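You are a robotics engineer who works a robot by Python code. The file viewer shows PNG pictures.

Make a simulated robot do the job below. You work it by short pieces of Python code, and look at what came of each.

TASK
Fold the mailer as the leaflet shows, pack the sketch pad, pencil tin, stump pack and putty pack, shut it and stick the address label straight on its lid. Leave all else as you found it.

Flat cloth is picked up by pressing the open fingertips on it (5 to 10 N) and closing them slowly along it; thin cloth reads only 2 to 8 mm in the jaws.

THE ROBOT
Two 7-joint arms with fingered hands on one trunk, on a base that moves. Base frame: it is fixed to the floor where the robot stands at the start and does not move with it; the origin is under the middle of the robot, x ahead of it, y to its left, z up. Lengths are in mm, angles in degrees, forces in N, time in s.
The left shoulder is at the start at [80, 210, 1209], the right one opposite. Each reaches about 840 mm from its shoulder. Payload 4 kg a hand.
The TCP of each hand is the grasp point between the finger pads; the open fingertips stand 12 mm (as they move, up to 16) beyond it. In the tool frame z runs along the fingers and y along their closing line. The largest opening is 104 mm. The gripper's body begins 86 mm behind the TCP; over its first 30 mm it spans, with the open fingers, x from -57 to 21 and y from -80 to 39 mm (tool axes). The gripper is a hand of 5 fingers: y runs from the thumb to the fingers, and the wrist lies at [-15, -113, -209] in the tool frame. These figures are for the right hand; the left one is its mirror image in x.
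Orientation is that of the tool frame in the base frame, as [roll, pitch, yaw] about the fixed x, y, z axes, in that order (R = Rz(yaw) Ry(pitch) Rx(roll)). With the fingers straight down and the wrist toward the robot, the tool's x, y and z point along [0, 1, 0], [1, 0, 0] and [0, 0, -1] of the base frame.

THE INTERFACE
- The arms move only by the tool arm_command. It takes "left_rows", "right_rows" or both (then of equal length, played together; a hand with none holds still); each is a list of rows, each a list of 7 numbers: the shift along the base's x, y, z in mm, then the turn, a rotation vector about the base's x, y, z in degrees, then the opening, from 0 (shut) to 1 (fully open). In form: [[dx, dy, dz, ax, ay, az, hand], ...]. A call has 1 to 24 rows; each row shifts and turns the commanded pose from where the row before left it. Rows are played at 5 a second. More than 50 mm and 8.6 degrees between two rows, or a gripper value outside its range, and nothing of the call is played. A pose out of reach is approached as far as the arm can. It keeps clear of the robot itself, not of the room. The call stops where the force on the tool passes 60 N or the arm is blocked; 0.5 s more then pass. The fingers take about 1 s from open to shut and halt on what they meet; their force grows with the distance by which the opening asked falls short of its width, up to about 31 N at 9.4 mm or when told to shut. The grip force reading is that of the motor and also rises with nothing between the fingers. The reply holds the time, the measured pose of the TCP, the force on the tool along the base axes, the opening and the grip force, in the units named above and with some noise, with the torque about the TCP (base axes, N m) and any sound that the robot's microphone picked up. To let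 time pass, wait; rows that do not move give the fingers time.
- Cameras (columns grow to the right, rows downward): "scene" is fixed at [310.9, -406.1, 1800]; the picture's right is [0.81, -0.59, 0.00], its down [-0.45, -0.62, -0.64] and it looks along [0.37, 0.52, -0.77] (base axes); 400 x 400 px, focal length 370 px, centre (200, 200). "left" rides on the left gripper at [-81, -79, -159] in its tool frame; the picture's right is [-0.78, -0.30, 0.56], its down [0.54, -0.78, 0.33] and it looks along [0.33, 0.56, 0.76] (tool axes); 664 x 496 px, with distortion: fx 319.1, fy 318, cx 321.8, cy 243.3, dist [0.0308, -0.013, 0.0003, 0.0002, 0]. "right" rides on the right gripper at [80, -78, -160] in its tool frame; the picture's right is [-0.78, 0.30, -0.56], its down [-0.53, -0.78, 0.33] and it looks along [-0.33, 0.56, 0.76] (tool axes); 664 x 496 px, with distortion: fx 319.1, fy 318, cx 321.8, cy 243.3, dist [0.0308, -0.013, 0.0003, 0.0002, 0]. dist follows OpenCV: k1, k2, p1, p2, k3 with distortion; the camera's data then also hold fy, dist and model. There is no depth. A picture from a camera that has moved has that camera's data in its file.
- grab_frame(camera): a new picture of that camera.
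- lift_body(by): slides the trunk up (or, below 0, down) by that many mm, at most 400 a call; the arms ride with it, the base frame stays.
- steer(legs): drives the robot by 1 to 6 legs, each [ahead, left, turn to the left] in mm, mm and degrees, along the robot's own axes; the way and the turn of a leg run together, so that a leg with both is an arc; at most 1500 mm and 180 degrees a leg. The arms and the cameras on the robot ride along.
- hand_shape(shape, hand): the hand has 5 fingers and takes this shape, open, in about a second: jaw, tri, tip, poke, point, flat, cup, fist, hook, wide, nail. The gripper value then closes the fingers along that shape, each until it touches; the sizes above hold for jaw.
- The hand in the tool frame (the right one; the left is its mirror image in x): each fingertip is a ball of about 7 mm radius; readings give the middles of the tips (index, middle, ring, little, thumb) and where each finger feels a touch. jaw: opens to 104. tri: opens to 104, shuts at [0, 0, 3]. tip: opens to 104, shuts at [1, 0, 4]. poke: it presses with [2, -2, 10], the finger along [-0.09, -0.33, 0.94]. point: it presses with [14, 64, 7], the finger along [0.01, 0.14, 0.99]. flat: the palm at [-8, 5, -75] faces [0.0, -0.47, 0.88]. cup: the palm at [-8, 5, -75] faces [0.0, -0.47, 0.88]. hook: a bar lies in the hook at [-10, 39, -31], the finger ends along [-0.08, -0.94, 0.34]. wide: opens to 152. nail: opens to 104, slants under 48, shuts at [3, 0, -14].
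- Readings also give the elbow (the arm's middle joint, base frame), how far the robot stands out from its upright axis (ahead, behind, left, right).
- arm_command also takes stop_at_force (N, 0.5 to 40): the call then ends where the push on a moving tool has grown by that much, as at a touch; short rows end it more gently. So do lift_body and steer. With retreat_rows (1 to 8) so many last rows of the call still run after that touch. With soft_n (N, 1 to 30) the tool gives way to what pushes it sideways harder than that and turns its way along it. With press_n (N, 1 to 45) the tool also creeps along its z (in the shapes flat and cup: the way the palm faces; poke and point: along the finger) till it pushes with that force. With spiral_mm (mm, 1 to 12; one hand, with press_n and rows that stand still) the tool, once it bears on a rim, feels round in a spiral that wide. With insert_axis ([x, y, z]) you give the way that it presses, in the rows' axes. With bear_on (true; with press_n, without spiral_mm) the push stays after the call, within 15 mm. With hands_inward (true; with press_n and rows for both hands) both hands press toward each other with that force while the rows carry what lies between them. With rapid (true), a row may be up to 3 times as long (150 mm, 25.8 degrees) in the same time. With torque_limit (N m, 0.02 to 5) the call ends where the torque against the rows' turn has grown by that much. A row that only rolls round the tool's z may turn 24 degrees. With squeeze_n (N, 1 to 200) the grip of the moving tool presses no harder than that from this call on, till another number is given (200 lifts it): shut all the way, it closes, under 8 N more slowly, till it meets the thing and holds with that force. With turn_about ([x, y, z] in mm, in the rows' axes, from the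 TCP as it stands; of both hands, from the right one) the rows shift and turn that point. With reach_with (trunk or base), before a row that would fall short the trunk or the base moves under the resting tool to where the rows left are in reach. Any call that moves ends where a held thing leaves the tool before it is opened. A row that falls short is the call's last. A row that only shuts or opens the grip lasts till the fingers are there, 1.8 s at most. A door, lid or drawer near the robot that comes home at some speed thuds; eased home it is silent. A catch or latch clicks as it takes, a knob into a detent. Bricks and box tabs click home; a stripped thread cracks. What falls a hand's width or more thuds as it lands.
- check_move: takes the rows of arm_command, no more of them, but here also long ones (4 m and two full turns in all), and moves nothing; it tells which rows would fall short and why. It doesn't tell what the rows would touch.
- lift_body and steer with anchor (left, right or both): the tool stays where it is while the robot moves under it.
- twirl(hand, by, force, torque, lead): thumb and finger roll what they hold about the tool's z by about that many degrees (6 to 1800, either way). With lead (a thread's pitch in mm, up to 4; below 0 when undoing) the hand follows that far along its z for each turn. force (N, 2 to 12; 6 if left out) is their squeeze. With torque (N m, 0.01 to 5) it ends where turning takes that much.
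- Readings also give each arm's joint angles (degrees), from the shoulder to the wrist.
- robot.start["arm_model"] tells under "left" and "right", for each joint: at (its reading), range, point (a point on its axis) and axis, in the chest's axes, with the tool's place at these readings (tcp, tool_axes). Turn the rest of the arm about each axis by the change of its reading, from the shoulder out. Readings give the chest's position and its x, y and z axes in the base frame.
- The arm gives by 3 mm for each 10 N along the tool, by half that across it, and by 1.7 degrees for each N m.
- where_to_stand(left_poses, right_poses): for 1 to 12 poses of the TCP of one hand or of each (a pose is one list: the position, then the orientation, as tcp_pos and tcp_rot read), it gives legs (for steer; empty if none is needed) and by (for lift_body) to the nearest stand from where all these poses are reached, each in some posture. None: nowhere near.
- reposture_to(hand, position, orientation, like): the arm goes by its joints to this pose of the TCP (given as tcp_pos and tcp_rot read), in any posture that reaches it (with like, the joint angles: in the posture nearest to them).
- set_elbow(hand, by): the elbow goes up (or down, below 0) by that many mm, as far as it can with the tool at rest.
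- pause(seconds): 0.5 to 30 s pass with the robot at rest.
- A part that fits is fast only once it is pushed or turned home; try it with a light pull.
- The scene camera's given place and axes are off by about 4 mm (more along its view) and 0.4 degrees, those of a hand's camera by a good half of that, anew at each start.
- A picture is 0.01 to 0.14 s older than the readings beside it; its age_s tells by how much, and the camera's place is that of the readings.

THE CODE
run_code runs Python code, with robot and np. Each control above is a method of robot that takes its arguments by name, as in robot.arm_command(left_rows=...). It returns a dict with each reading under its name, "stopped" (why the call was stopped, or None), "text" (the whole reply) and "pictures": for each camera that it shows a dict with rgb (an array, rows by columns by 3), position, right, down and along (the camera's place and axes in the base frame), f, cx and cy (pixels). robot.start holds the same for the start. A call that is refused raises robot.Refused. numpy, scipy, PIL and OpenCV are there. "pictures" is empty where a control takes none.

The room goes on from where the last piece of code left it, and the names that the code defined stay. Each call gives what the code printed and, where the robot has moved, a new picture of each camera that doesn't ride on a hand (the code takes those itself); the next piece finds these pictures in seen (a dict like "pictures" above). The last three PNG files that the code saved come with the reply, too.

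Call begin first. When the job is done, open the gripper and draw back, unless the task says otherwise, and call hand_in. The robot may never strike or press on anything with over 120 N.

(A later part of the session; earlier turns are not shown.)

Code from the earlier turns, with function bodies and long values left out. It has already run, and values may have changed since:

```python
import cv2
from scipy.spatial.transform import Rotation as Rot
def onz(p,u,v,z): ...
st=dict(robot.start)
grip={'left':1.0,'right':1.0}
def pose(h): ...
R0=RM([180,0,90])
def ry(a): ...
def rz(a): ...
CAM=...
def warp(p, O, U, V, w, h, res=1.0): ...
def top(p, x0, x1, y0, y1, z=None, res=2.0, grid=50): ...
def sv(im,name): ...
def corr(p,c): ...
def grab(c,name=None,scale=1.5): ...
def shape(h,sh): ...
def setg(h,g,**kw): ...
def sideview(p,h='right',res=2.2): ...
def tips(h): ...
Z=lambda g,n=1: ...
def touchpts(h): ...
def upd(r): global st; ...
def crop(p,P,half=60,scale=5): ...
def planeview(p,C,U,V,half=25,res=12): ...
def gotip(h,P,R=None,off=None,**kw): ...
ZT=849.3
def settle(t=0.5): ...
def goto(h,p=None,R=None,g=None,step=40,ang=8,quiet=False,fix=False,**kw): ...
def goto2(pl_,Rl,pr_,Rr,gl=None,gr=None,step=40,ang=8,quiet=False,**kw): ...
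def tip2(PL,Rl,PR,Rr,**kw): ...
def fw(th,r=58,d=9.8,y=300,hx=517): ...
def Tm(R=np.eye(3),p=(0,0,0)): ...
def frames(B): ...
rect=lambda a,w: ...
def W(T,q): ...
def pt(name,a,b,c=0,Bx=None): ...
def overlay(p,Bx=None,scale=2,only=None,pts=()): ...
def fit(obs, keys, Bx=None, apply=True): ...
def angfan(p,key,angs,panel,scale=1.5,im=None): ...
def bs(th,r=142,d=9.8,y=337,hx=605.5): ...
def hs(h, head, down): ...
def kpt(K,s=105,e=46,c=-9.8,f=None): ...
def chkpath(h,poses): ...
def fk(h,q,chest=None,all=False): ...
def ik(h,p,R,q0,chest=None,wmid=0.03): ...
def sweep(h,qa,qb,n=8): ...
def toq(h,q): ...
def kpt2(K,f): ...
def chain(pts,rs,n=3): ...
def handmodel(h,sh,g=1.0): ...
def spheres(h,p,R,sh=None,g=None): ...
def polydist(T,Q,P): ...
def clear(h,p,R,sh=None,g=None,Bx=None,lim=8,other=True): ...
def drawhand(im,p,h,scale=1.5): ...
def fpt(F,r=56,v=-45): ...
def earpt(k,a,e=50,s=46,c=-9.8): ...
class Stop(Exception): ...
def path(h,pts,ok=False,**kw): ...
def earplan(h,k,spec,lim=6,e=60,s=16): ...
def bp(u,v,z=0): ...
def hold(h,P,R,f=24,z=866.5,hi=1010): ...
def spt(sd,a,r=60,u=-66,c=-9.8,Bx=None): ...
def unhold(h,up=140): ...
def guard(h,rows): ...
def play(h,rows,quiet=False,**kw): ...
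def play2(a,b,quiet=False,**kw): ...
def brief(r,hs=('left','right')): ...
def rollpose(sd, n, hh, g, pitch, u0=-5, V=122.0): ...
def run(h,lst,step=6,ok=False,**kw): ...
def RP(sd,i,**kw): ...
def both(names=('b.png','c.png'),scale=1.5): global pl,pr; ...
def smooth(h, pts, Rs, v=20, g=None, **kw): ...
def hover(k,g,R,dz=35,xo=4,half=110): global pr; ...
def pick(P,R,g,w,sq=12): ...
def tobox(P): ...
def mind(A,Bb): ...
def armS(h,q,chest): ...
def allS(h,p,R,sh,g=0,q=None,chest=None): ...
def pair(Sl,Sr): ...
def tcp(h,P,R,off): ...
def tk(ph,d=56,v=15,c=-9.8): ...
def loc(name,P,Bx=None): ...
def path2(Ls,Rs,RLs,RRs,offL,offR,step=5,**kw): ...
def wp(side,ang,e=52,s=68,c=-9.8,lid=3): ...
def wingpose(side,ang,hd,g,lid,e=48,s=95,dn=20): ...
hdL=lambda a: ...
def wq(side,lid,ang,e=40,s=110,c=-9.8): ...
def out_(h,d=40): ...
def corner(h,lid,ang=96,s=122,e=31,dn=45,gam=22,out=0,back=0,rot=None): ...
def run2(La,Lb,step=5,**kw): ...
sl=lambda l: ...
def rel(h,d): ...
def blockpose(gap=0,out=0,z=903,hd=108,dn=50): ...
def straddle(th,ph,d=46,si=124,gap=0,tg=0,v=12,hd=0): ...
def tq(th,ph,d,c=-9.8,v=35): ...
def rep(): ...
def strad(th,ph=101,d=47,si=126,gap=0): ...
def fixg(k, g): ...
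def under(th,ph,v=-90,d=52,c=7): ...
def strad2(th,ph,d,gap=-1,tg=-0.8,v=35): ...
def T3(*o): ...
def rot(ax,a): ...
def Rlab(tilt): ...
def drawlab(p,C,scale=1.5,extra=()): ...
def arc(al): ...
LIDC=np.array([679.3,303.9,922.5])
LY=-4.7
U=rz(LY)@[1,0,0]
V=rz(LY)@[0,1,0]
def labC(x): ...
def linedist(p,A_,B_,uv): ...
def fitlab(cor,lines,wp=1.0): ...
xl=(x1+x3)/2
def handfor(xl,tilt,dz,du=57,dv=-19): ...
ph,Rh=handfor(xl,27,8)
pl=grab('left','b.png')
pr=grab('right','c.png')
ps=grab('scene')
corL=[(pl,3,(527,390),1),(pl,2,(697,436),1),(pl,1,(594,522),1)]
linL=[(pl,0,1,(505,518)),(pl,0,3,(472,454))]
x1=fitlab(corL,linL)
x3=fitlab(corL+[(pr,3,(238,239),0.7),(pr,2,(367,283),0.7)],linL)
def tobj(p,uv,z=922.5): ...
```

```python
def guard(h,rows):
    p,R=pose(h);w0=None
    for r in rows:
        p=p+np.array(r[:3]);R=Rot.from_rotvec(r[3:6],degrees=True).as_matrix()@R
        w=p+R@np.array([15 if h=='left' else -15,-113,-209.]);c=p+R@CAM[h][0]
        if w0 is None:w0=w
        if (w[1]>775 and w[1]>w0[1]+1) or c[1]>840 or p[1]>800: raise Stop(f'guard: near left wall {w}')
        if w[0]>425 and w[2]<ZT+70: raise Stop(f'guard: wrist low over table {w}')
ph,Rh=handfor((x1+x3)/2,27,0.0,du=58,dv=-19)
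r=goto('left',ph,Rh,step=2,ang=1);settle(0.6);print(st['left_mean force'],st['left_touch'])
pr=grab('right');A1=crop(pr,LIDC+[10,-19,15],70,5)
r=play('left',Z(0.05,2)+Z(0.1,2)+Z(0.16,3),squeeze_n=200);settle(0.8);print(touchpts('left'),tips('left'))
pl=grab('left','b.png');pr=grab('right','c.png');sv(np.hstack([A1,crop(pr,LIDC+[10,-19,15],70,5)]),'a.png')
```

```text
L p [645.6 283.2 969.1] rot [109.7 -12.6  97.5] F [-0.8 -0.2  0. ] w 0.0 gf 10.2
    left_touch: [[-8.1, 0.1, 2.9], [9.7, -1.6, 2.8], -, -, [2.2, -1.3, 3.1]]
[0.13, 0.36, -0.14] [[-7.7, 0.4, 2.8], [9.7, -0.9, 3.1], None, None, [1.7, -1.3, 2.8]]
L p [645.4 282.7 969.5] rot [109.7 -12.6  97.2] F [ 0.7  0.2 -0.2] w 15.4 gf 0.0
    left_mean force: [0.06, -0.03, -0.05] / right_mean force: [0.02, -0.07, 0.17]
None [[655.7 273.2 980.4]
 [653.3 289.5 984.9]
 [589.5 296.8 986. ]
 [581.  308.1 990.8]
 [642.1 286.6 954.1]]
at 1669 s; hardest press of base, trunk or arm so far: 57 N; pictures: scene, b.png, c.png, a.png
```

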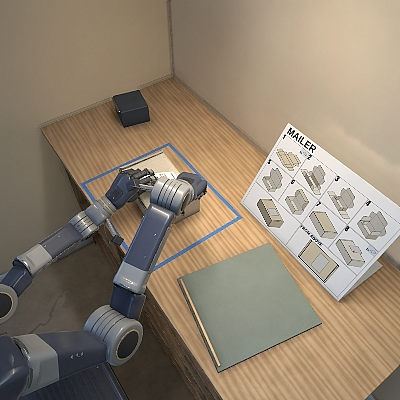

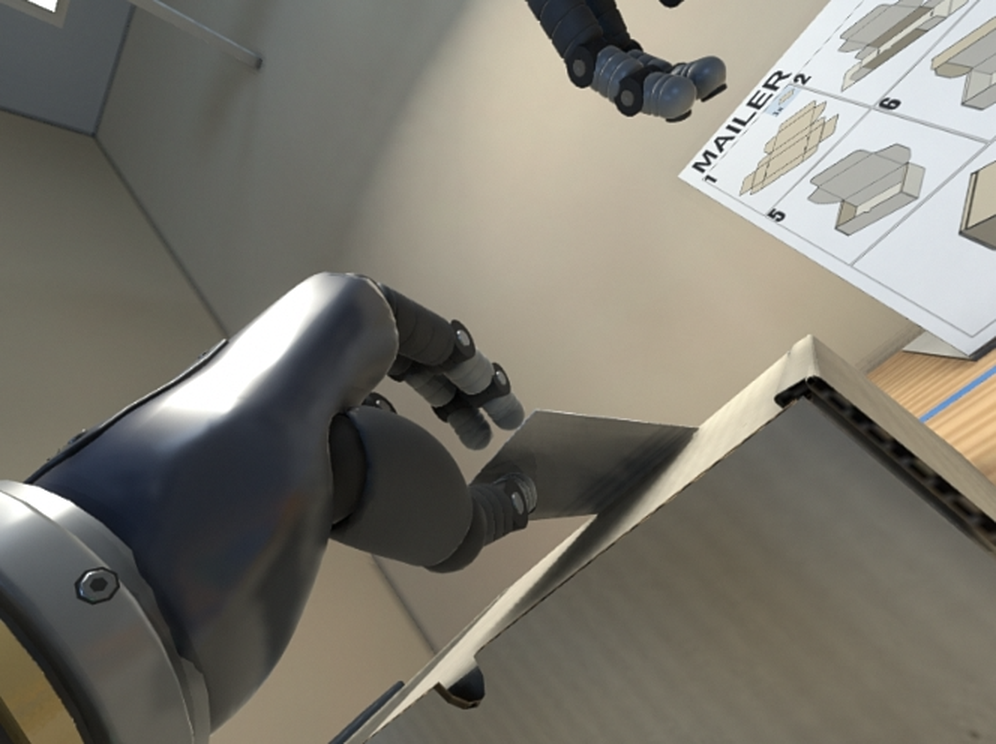

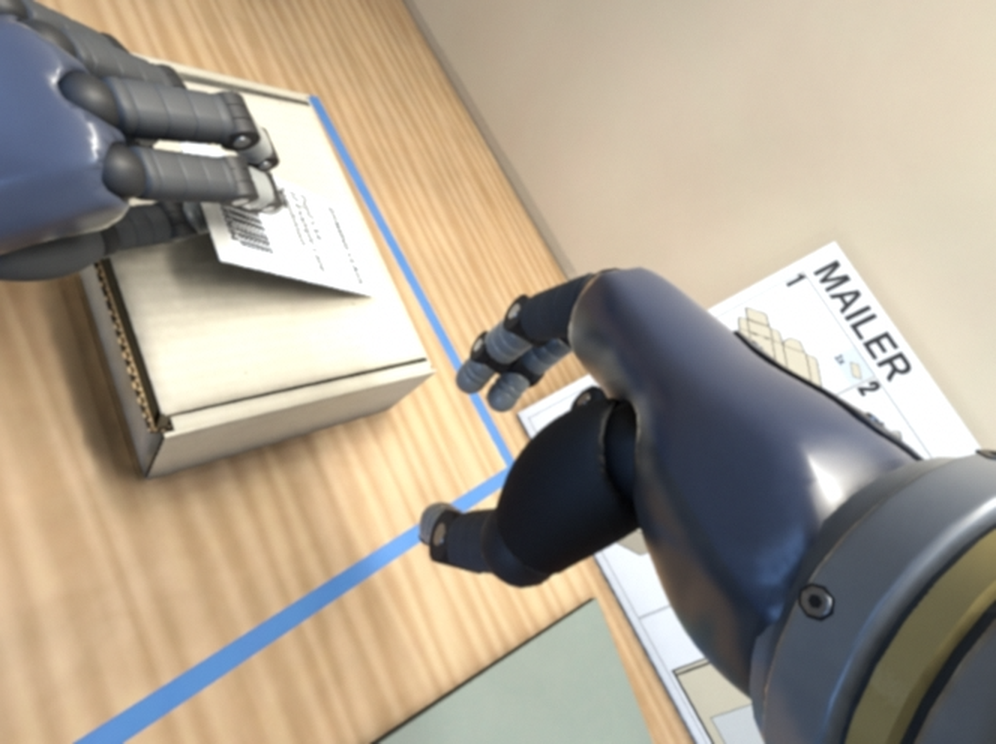

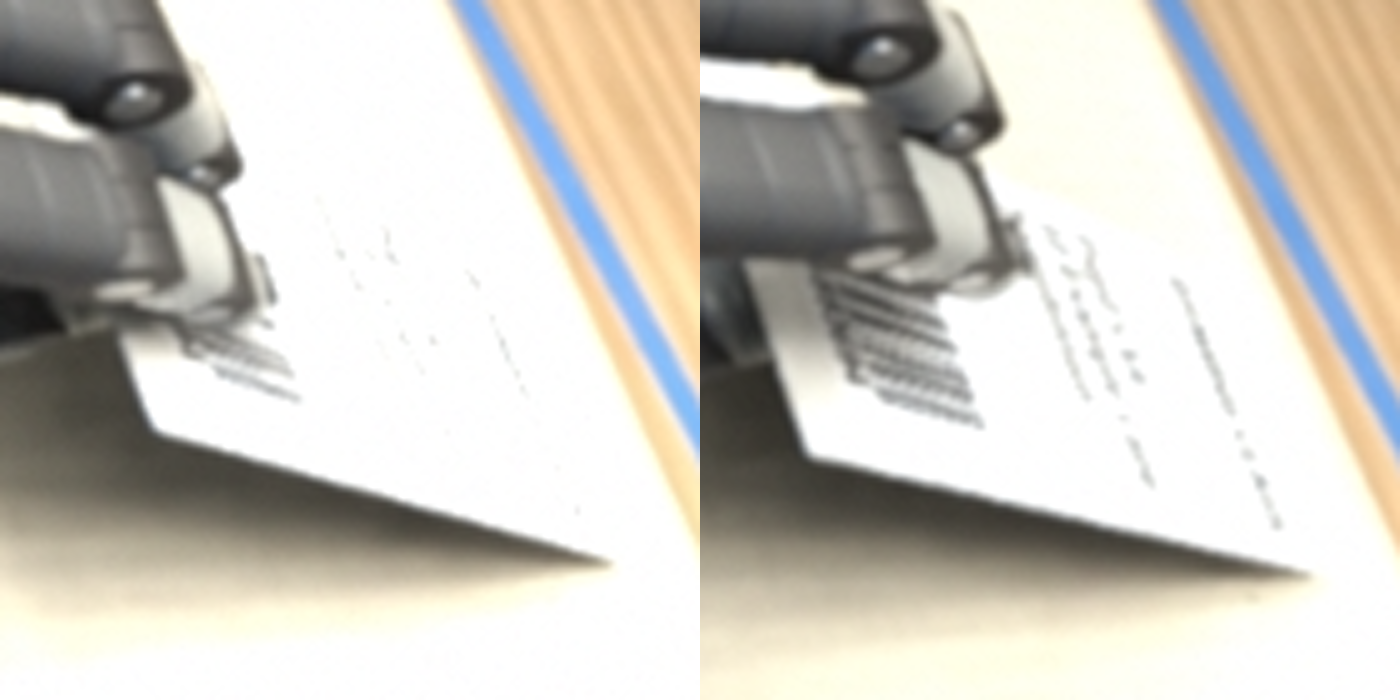

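```python
pr=grab('right','r.png'); pl=grab('left','l.png'); ps=grab('scene')
sv(crop(ps,[670,300,930],60,6),'s.png')
print(pose('left'),tips('left').round(1),st.get('left_touch'),grip)
print(pose('right')[0],tips('right').round(1))
print(U,V)
```

```text
(array([645.4, 282.7, 969.5]), array([[-0.1,  0.4,  0.9],
       [ 1. , -0.2,  0.2],
       [ 0.2,  0.9, -0.3]])) [[655.7 273.2 980.4]
 [653.3 289.5 984.9]
 [589.5 296.8 986. ]
 [581.  308.1 990.8]
 [642.1 286.6 954.1]] None {'left': 0.16, 'right': 0.46}
[ 659.5  118.2 1021.6] [[ 678.1  144.3 1022.3]
 [ 690.   131.7 1021. ]
 [ 663.9   89.4 1075.4]
 [ 669.6   79.7 1081.9]
 [ 635.7   98.  1014.1]]
[ 1.  -0.1  0. ] [0.1 1.  0. ]
at 1669 s; hardest press of base, trunk or arm so far: 57 N; pictures: r.png, l.png, s.png
```

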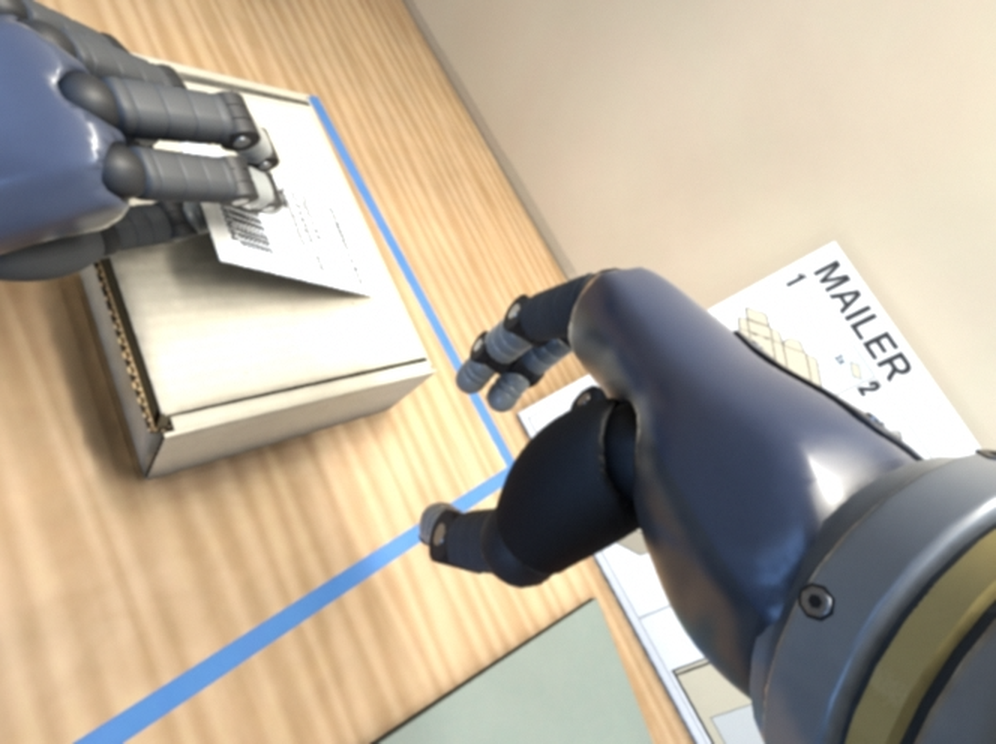

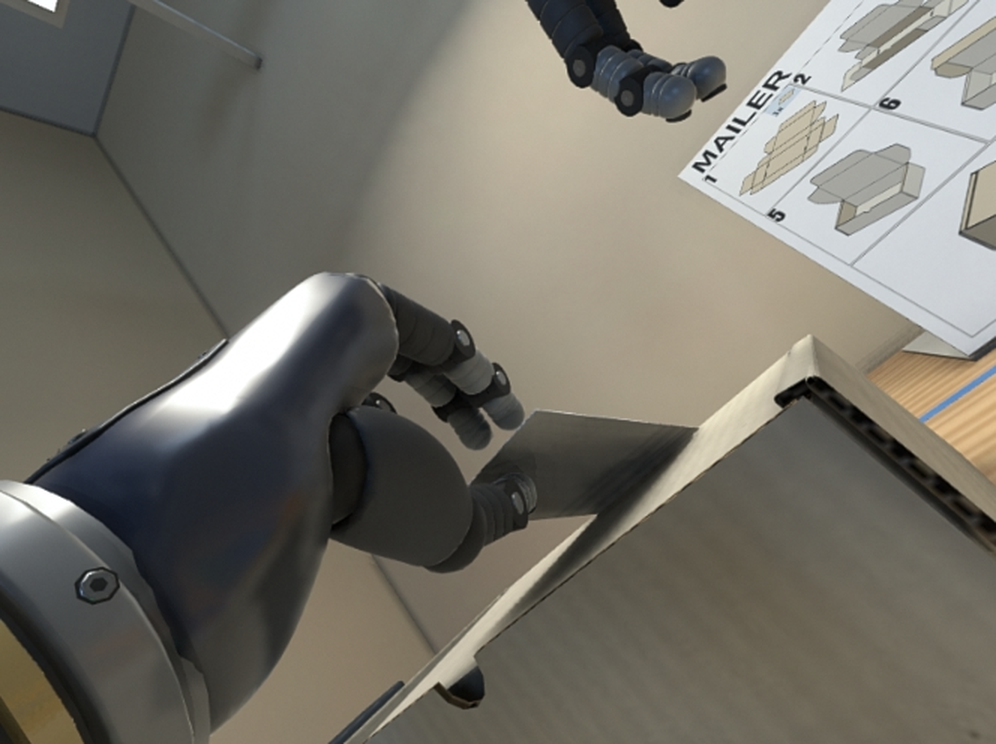

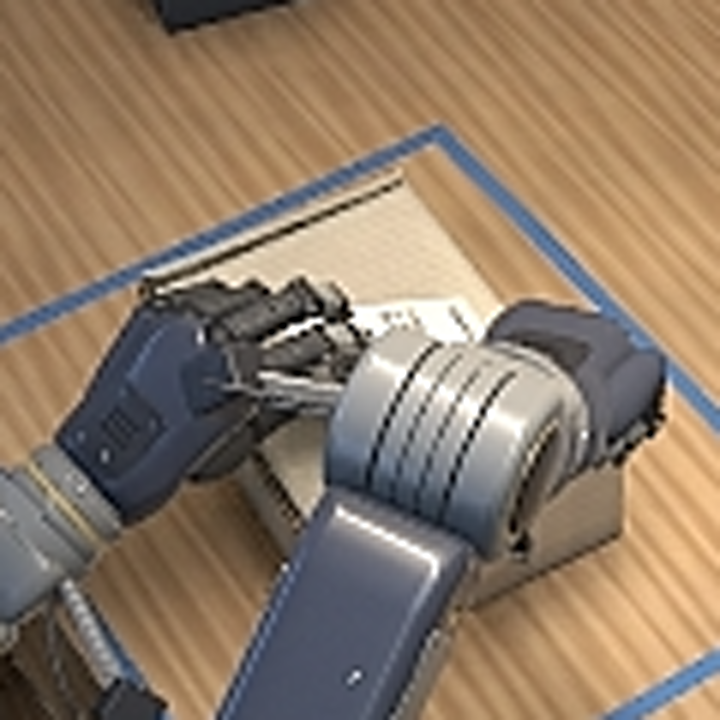

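```python
p,R=pose('left')
r=goto('left',p-8*U+[0,0,-14],step=2,stop_at_force=2.0)
settle()
pr=grab('right','r.png'); pl=grab('left','l.png')
print(tips('left').round(1),st.get('left_touch'),st['left_force'])
```

```text
L p [638.4 284.2 952.9] rot [109.7 -12.6  97.2] F [-0.8 -0.3  0. ] w 15.4 gf 0.1
[[648.8 274.6 964. ]
 [646.3 290.9 968.5]
 [582.6 298.  969.6]
 [574.  309.3 974.4]
 [635.2 288.  937.7]] None [0.4, -0.4, 0.5]
at 1672 s; hardest press of base, trunk or arm so far: 57 N; pictures: scene, r.png, l.png
```

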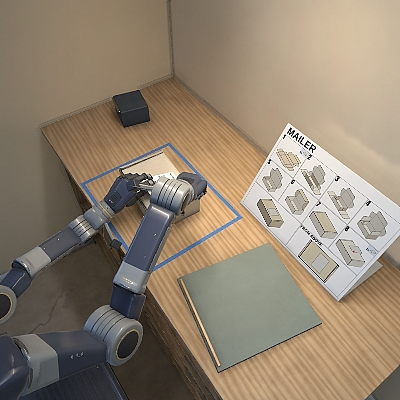

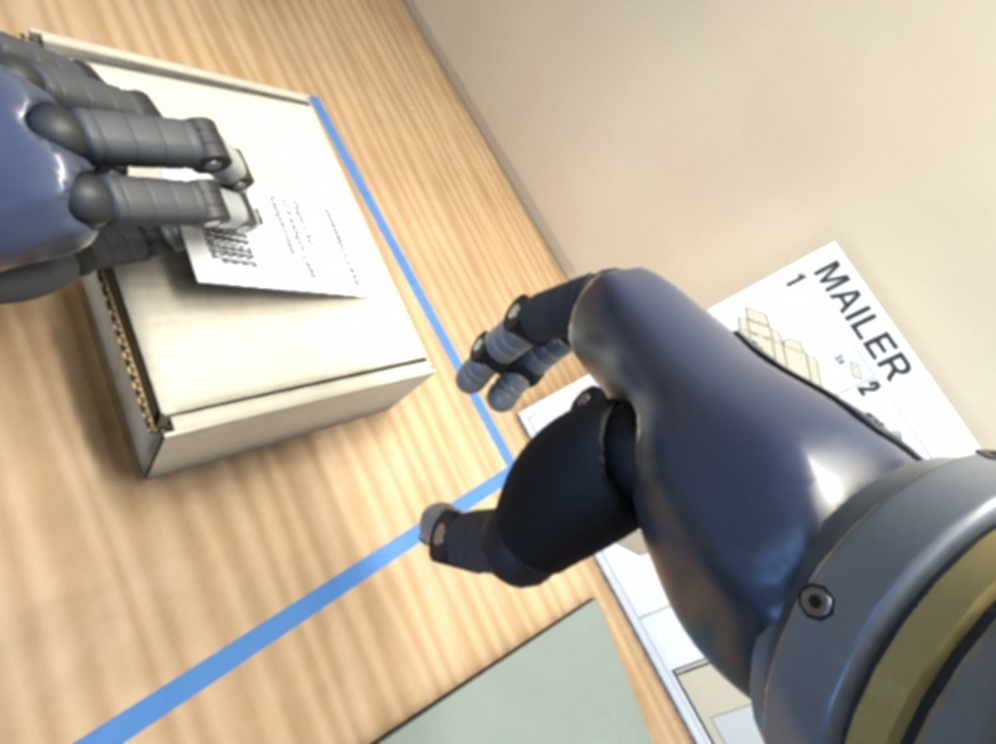

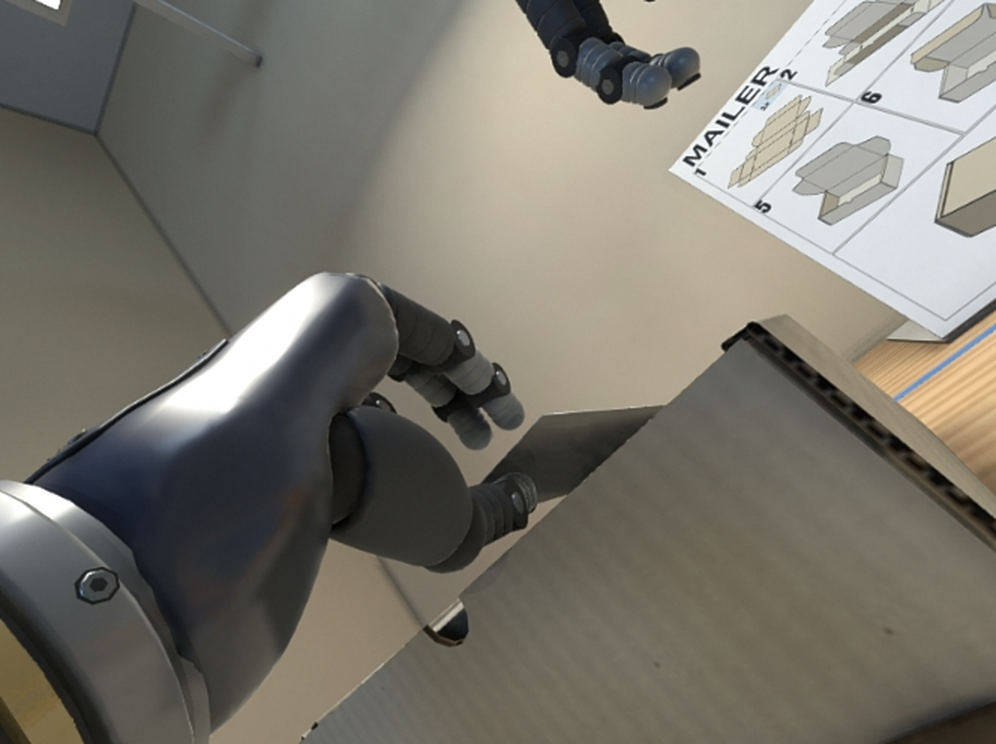

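```python
print('BR before',tobj(pr,(364,297)))
p,R=pose('left')
r=goto('left',p-9*U+[0,0,-1.5],step=2,stop_at_force=2.0)
settle()
pr=grab('right','r.png'); pl=grab('left','l.png')
print(tips('left').round(1),st.get('left_touch'),st['left_force'])
```

```text
BR before (49.9, -59.7)
L p [629.4 284.9 952.2] rot [109.6 -12.6  97.4] F [0.1 0.3 0.9] w 15.4 gf 0.0
[[639.9 275.3 963.2]
 [637.5 291.6 967.7]
 [573.7 298.8 968.9]
 [565.2 310.  973.7]
 [626.3 288.7 936.9]] None [-0.4, 0.3, -0.4]
at 1675 s; hardest press of base, trunk or arm so far: 57 N; pictures: scene, r.png, l.png
```

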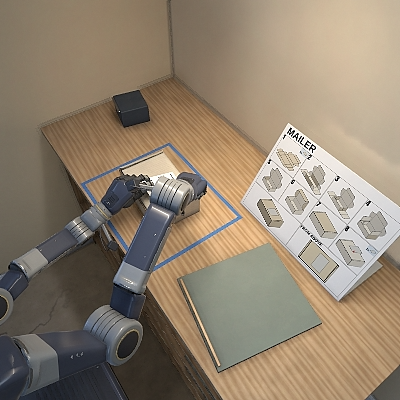

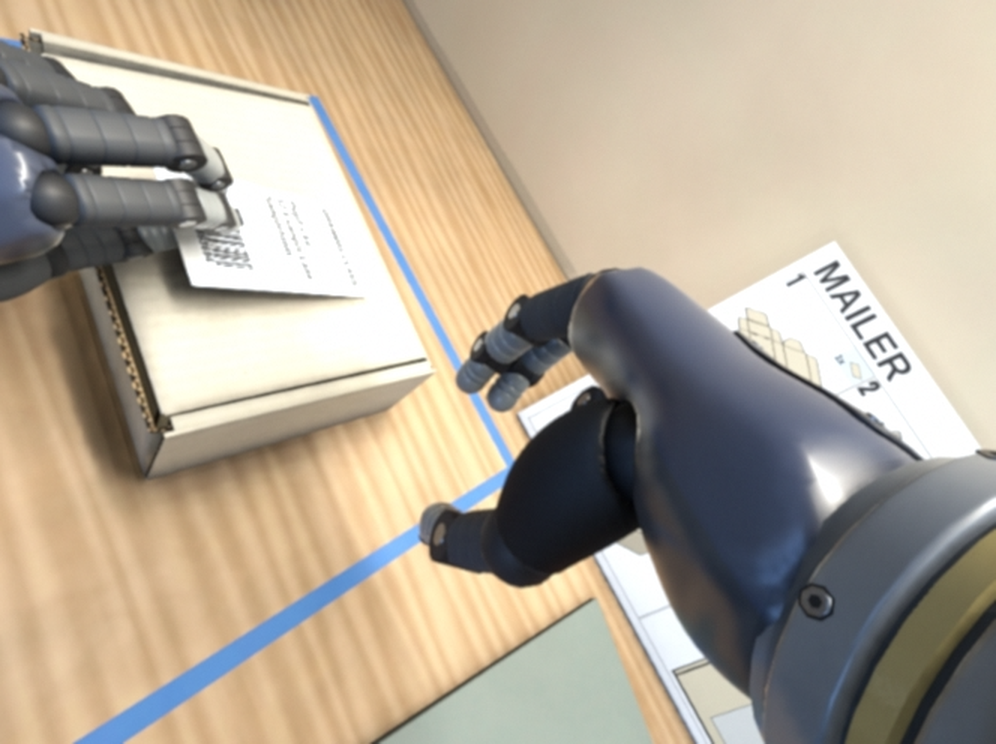

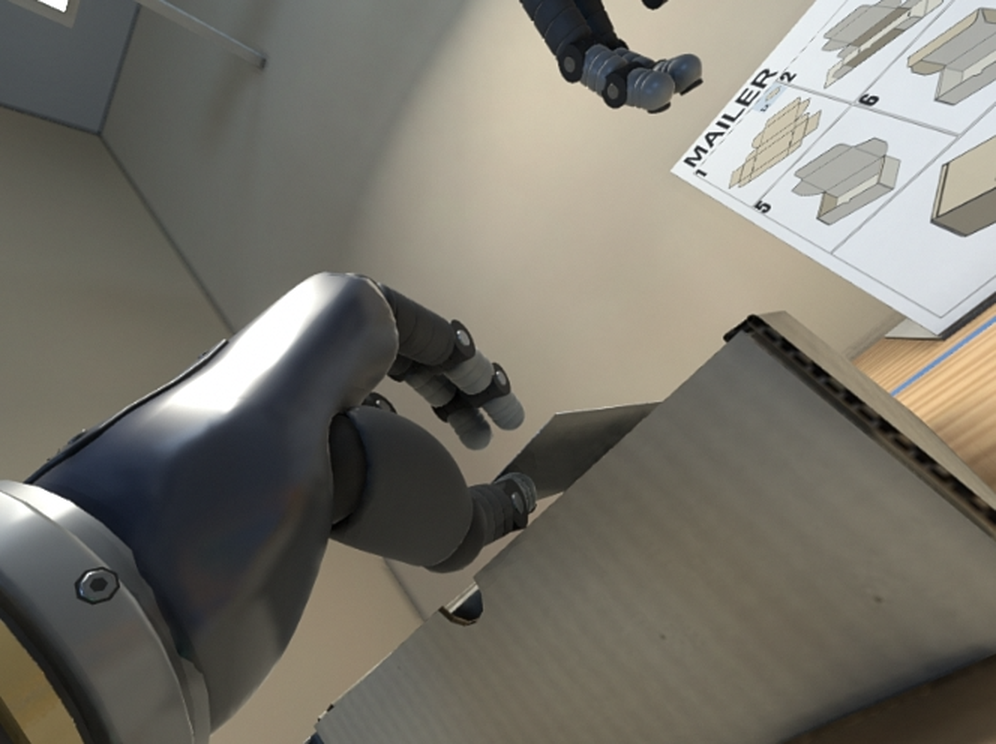

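```python
p,R=pose('left')
r=goto('left',p-10*U+[0,0,-1.5],step=2,stop_at_force=2.0)
settle()
pr=grab('right','r.png'); pl=grab('left','l.png')
print(tips('left').round(1),st.get('left_touch'),st['left_force'])
```

```text
L p [617.4 284.8 951.5] rot [109.6 -12.6  97.4] F [ 0.7 -0.6 -0.4] w 15.4 gf 0.0
[[627.8 275.4 962.5]
 [625.3 291.7 966.9]
 [561.6 298.8 967.9]
 [553.  310.1 972.7]
 [614.2 288.8 936. ]] None [-0.4, -0.3, -0.8]
at 1677 s; hardest press of base, trunk or arm so far: 57 N; pictures: scene, r.png, l.png
```

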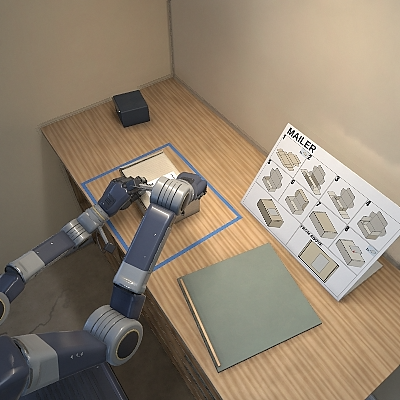

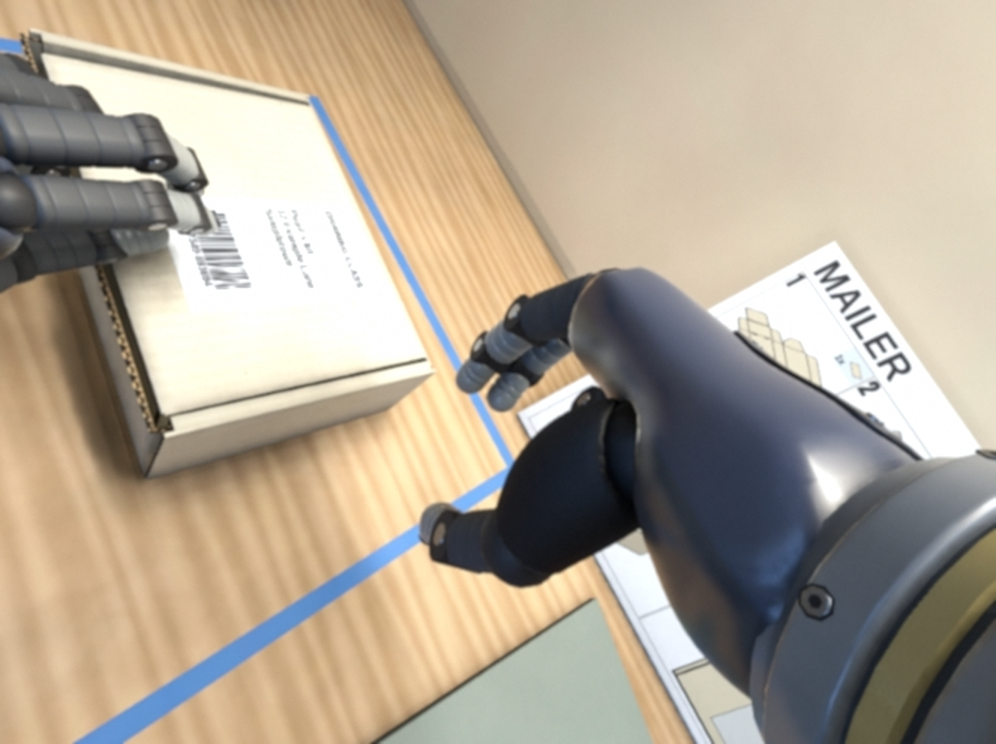

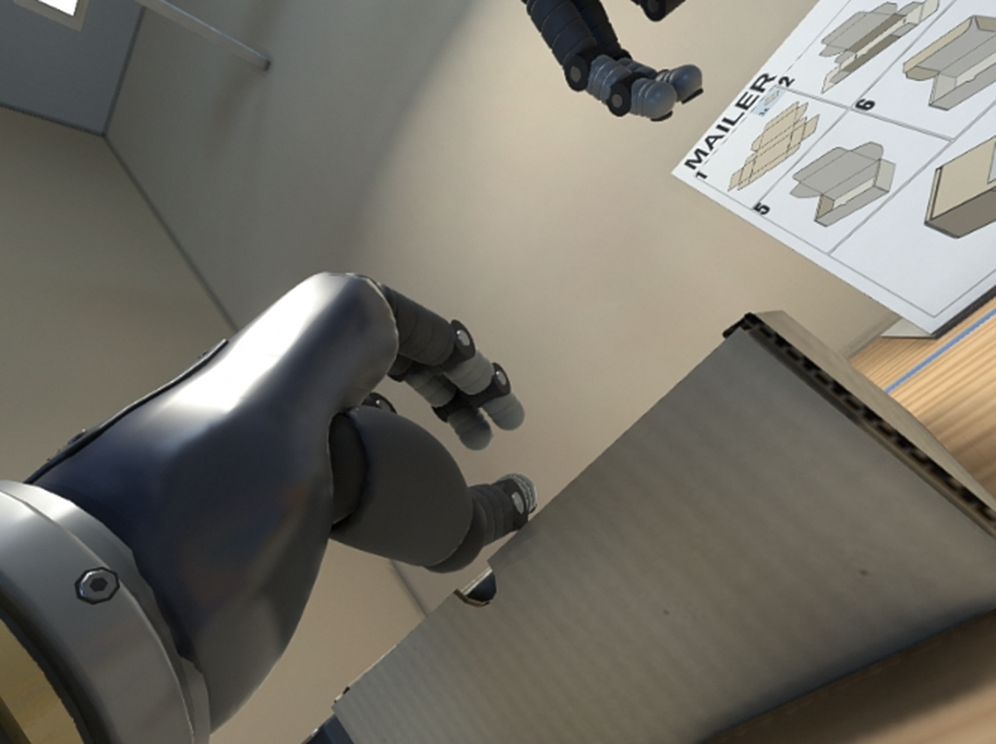

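```python
p,R=pose('left')
print(st['left_joint angles'] if 'left_joint angles' in st else [k for k in st if 'joint' in k])
print(st.get('left_elbow'))
chkpath('left',[(p+[-10,0,40],R),(p+[-10,60,110],R),(p+[-10,160,130],R)])
```

```text
[-78.9, 26.4, 108.5, 79.4, 123.5, -39.7, -163.0]
[119.9, 155.5, 995.5]
every row is in reach
left
at 1677 s; hardest press of base, trunk or arm so far: 57 N; pictures: scene
```

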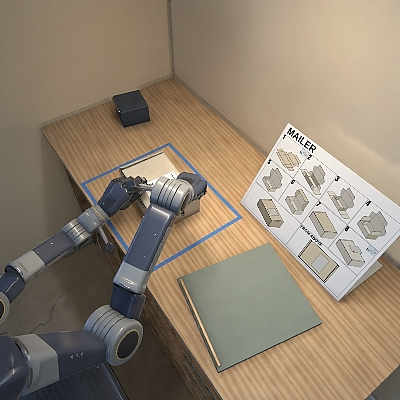

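```python
p,R=pose('left')
smooth('left',[p+[-3,0,40],p+[-10,60,110],p+[-10,170,130]],[R,R,R],v=20)
settle()
pr=grab('right','r.png'); pl=grab('left','l.png')
sv(top(pr,570,790,160,450,z=922.5,res=3),'t.png')
print(st['left_joint angles'])
```

```text
L p [ 608.6  455.5 1082.2] rot [109.7 -12.6  97.4] F [ 0.   0.9 -0.2] w 15.4 gf 0.1
[-90.0, -17.6, 107.6, 96.5, 135.1, -12.3, -128.4]
at 1683 s; hardest press of base, trunk or arm so far: 57 N; pictures: scene, r.png, l.png, t.png
```

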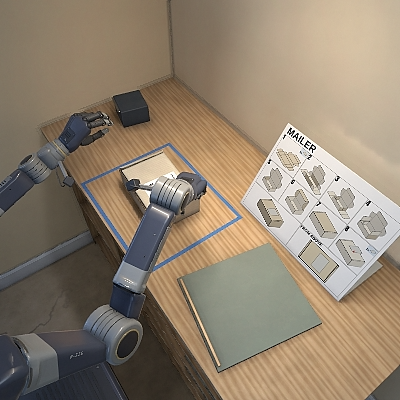

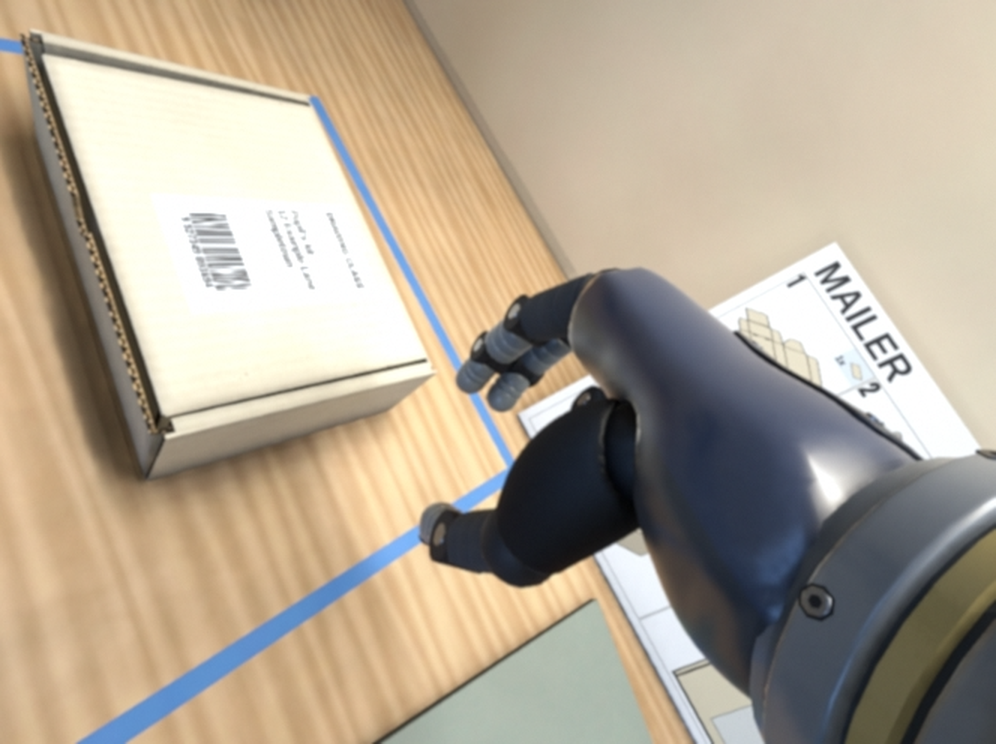

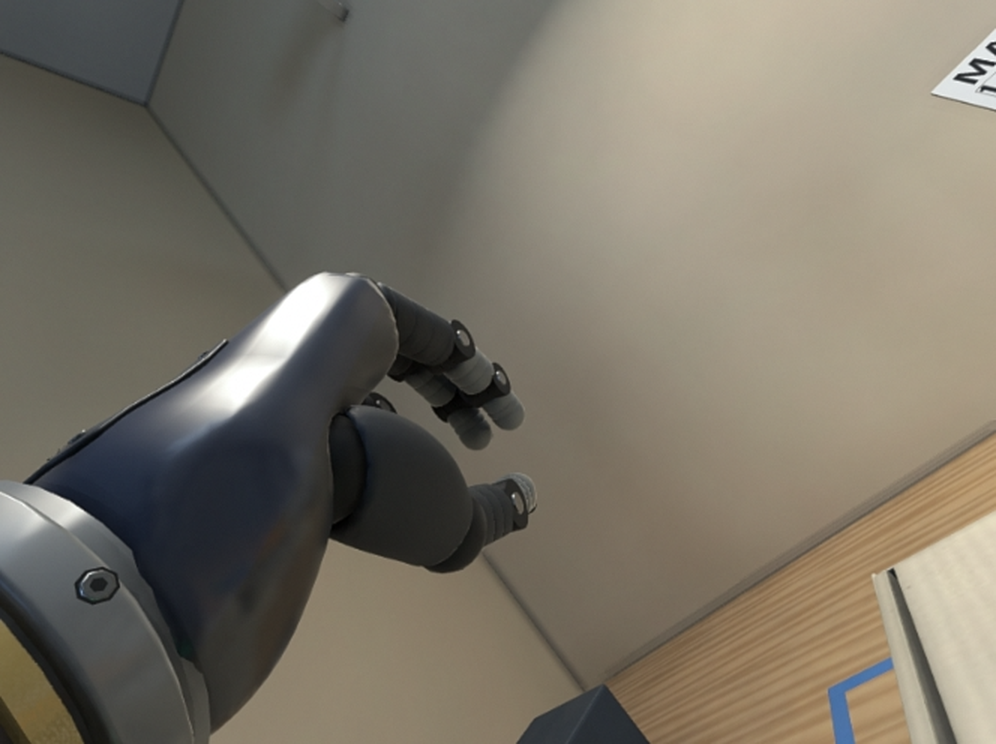

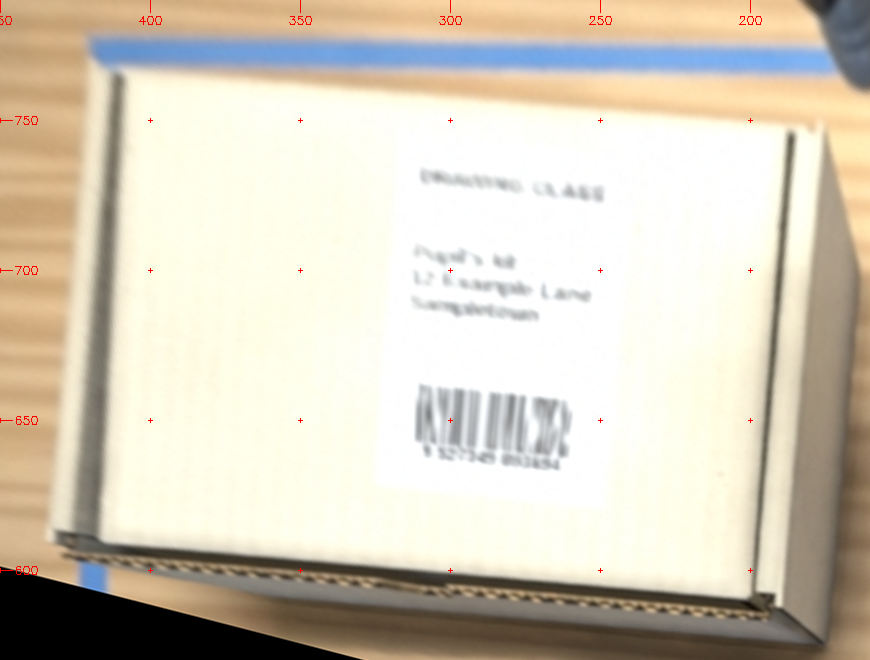

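```python
def lidview(p,z=922.5,res=4,hu=95,hv=135):
    O=np.array([LIDC[0],LIDC[1],z])+hu*U+hv*V
    return warp(p,O,-V,-U,2*hv,2*hu,res).copy()
ims=[]
for i in range(4):
    ims.append(lidview(grab('right')).astype(float))
im=np.mean(ims,0)
b=im[...,2]
print(b[400,500:600:10],b[400,200:300:10])
e=np.clip((b-215)/40*255,0,255).astype(np.uint8)
sv(e,'e.png')
g=cv2.GaussianBlur(b,(0,0),2)
def edge_v(cols,rows,sign):
    out=[]
    for r_ in rows:
        d=np.gradient(g[r_-6:r_+6].mean(0))[cols[0]:cols[1]]*sign
        out.append((r_,cols[0]+np.argmax(d)))
    return np.array(out)
L=edge_v((430,500),range(170,590,30),1);Rr=edge_v((735,800),range(170,590,30),-1)
print(L.T,Rr.T)
for E in(L,Rr): print(np.degrees(np.arctan(np.polyfit(E[:,0],E[:,1],1)[0])))
```

```text
[254.5 254.8 254.2 254.5 254.2 255.  254.8 254.8 254.8 255. ] [246.2 243.5 242.5 245.  244.2 244.5 248.2 244.8 243.8 246.5]
[[170 200 230 260 290 320 350 380 410 440 470 500 530 560]
 [453 465 467 464 464 433 435 466 468 463 466 465 468 469]] [[170 200 230 260 290 320 350 380 410 440 470 500 530 560]
 [735 775 787 770 750 787 786 784 790 788 778 791 783 790]]
1.5443033516842586
4.573921259900873
at 1683 s; hardest press of base, trunk or arm so far: 57 N; pictures: e.png
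```

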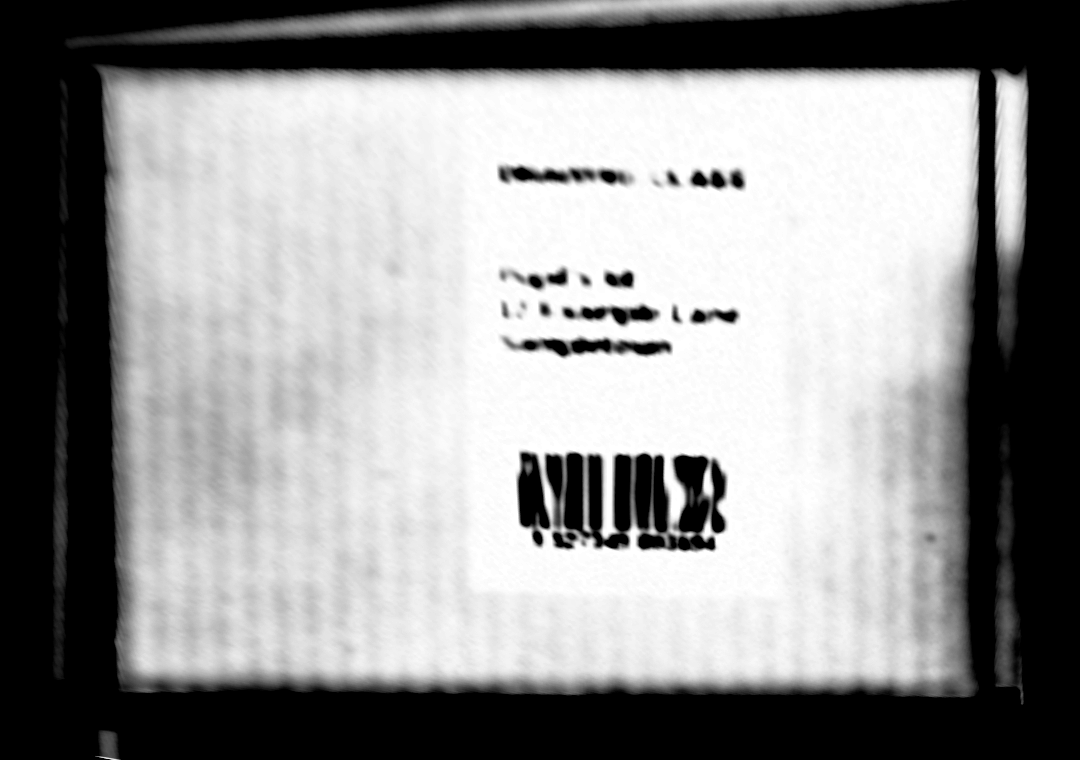

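```python
LC=LIDC+4*U-22*V
Rp=rz(25)@R0
chkpath('right',[(LC+[0,0,70],Rp),(LC+[0,0,8],Rp),(LC+45*U+28*V+[0,0,8],Rp),(LC-45*U+28*V+[0,0,8],Rp),(LC-45*U-28*V+[0,0,8],Rp)])
smooth('right',[LC+[0,0,70]],[Rp],v=25,g=0.05)
settle()
print(tips('right').round(1))
pr=grab('right','r.png')
```

```text
right hand would fall short: row 3, 4 (row 3: joint 4 at its end (1 is at the shoulder); short by 52.0 mm and 0.0 degrees; another posture of the arm reaches the last pose; with reach_with the robot looks for a place from which the rows are in reach)
right 
R p [680.5 282.7 992. ] rot [-179.8   -0.2  115.4] F [ 1.3 -0.1  1.1] w 5.0 gf 0.0
[[ 685.1  293.5  987.3]
 [ 693.6  279.4  988.3]
 [ 685.4  256.3 1046.8]
 [ 689.8  245.6 1053.3]
 [ 669.4  278.1  988.6]]
at 1686 s; hardest press of base, trunk or arm so far: 57 N; pictures: scene, r.png
```

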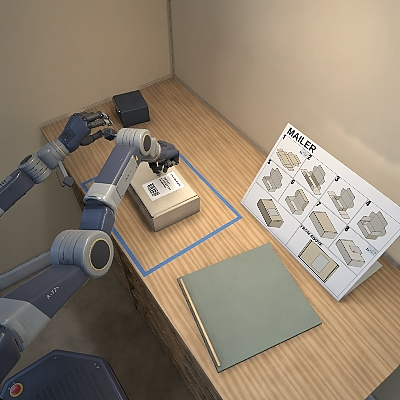

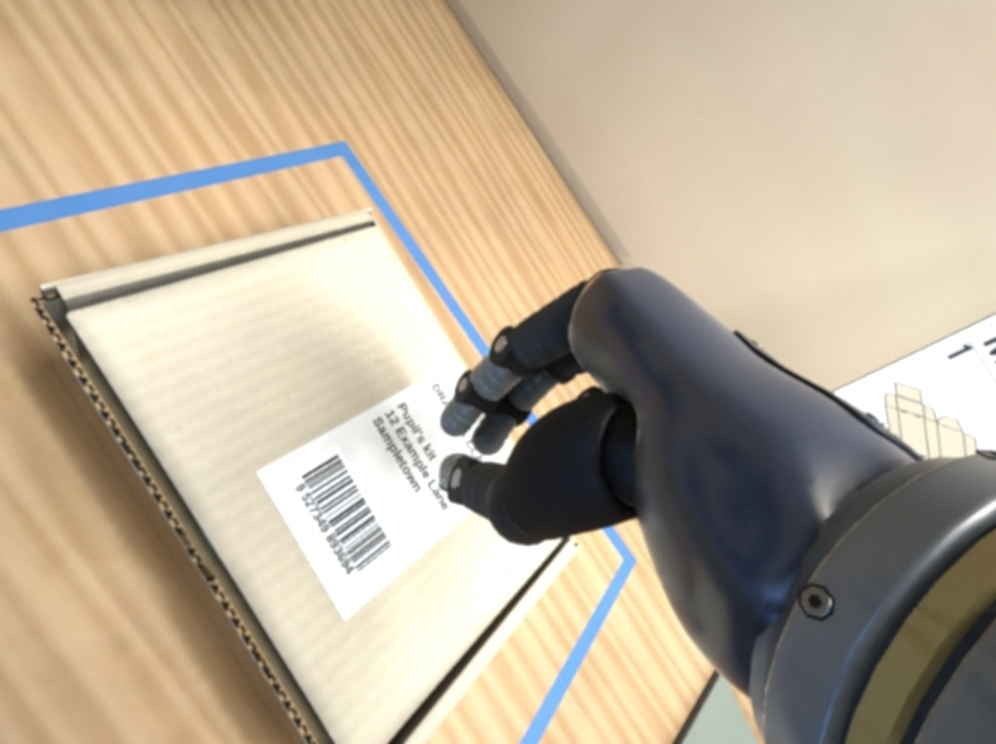

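```python
sv(lidview(pr),'e.png')
r=goto('right',LC+[0,0,24],Rp,step=12)
r=goto('right',LC+[0,0,4],Rp,step=2,stop_at_force=1.5)
settle()
print(tips('right').round(1),touchpts('right'))
r=play('right',Z(0.05,12),press_n=8)
print(tips('right').round(1),touchpts('right'),st.get('right_mean force'),r.get('heard'))
pr=grab('right','r.png')
```

```text
R p [682.2 280.2 948.3] rot [179.8   0.3 115. ] F [ 0.7 -0.2 -0.4] w 5.0 gf 0.1
R p [680.8 281.6 937.5] rot [179.8   0.3 115. ] F [ 0.2 -0.1  1. ] w 5.6 gf 0.0
    right_touch: [[4.6, 11.8, 11.4], [-13.1, 6.9, 11.9], -, -, -] / stopped in row 8 (right hand): the force on the tool changed by as much as was asked; the commanded pose now lies on the row's line, as far along as the tool got
[[686.6 293.9 933.7]
 [693.7 278.2 932.3]
 [685.1 255.9 992.8]
 [689.3 245.2 999.4]
 [669.7 277.6 934.4]] None
R p [682.8 282.2 936.2] rot [179.5  -0.2 115.1] F [ 0.3 -1.5  9.7] w 3.9 gf 0.1
    left_mean force: [-0.09, -0.02, -0.07] / right_mean force: [-0.34, -0.94, 7.16] / right_touch: [[5.2, 12.2, 12.5], [-13.0, 8.5, 11.4], -, -, [3.3, -12.9, 12.7]]
[[688.5 294.5 932.5]
 [695.6 278.7 931. ]
 [687.  255.9 991.2]
 [691.2 245.1 997.7]
 [673.8 277.8 933.4]] [(0, [691.7, 292.2, 923.8]), (1, [696.1, 274.1, 924.8]), (4, [669.8, 279.8, 923.4])] [-0.34, -0.94, 7.16] None
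at 1695 s; hardest press of base, trunk or arm so far: 57 N; pictures: scene, e.png, r.png
```

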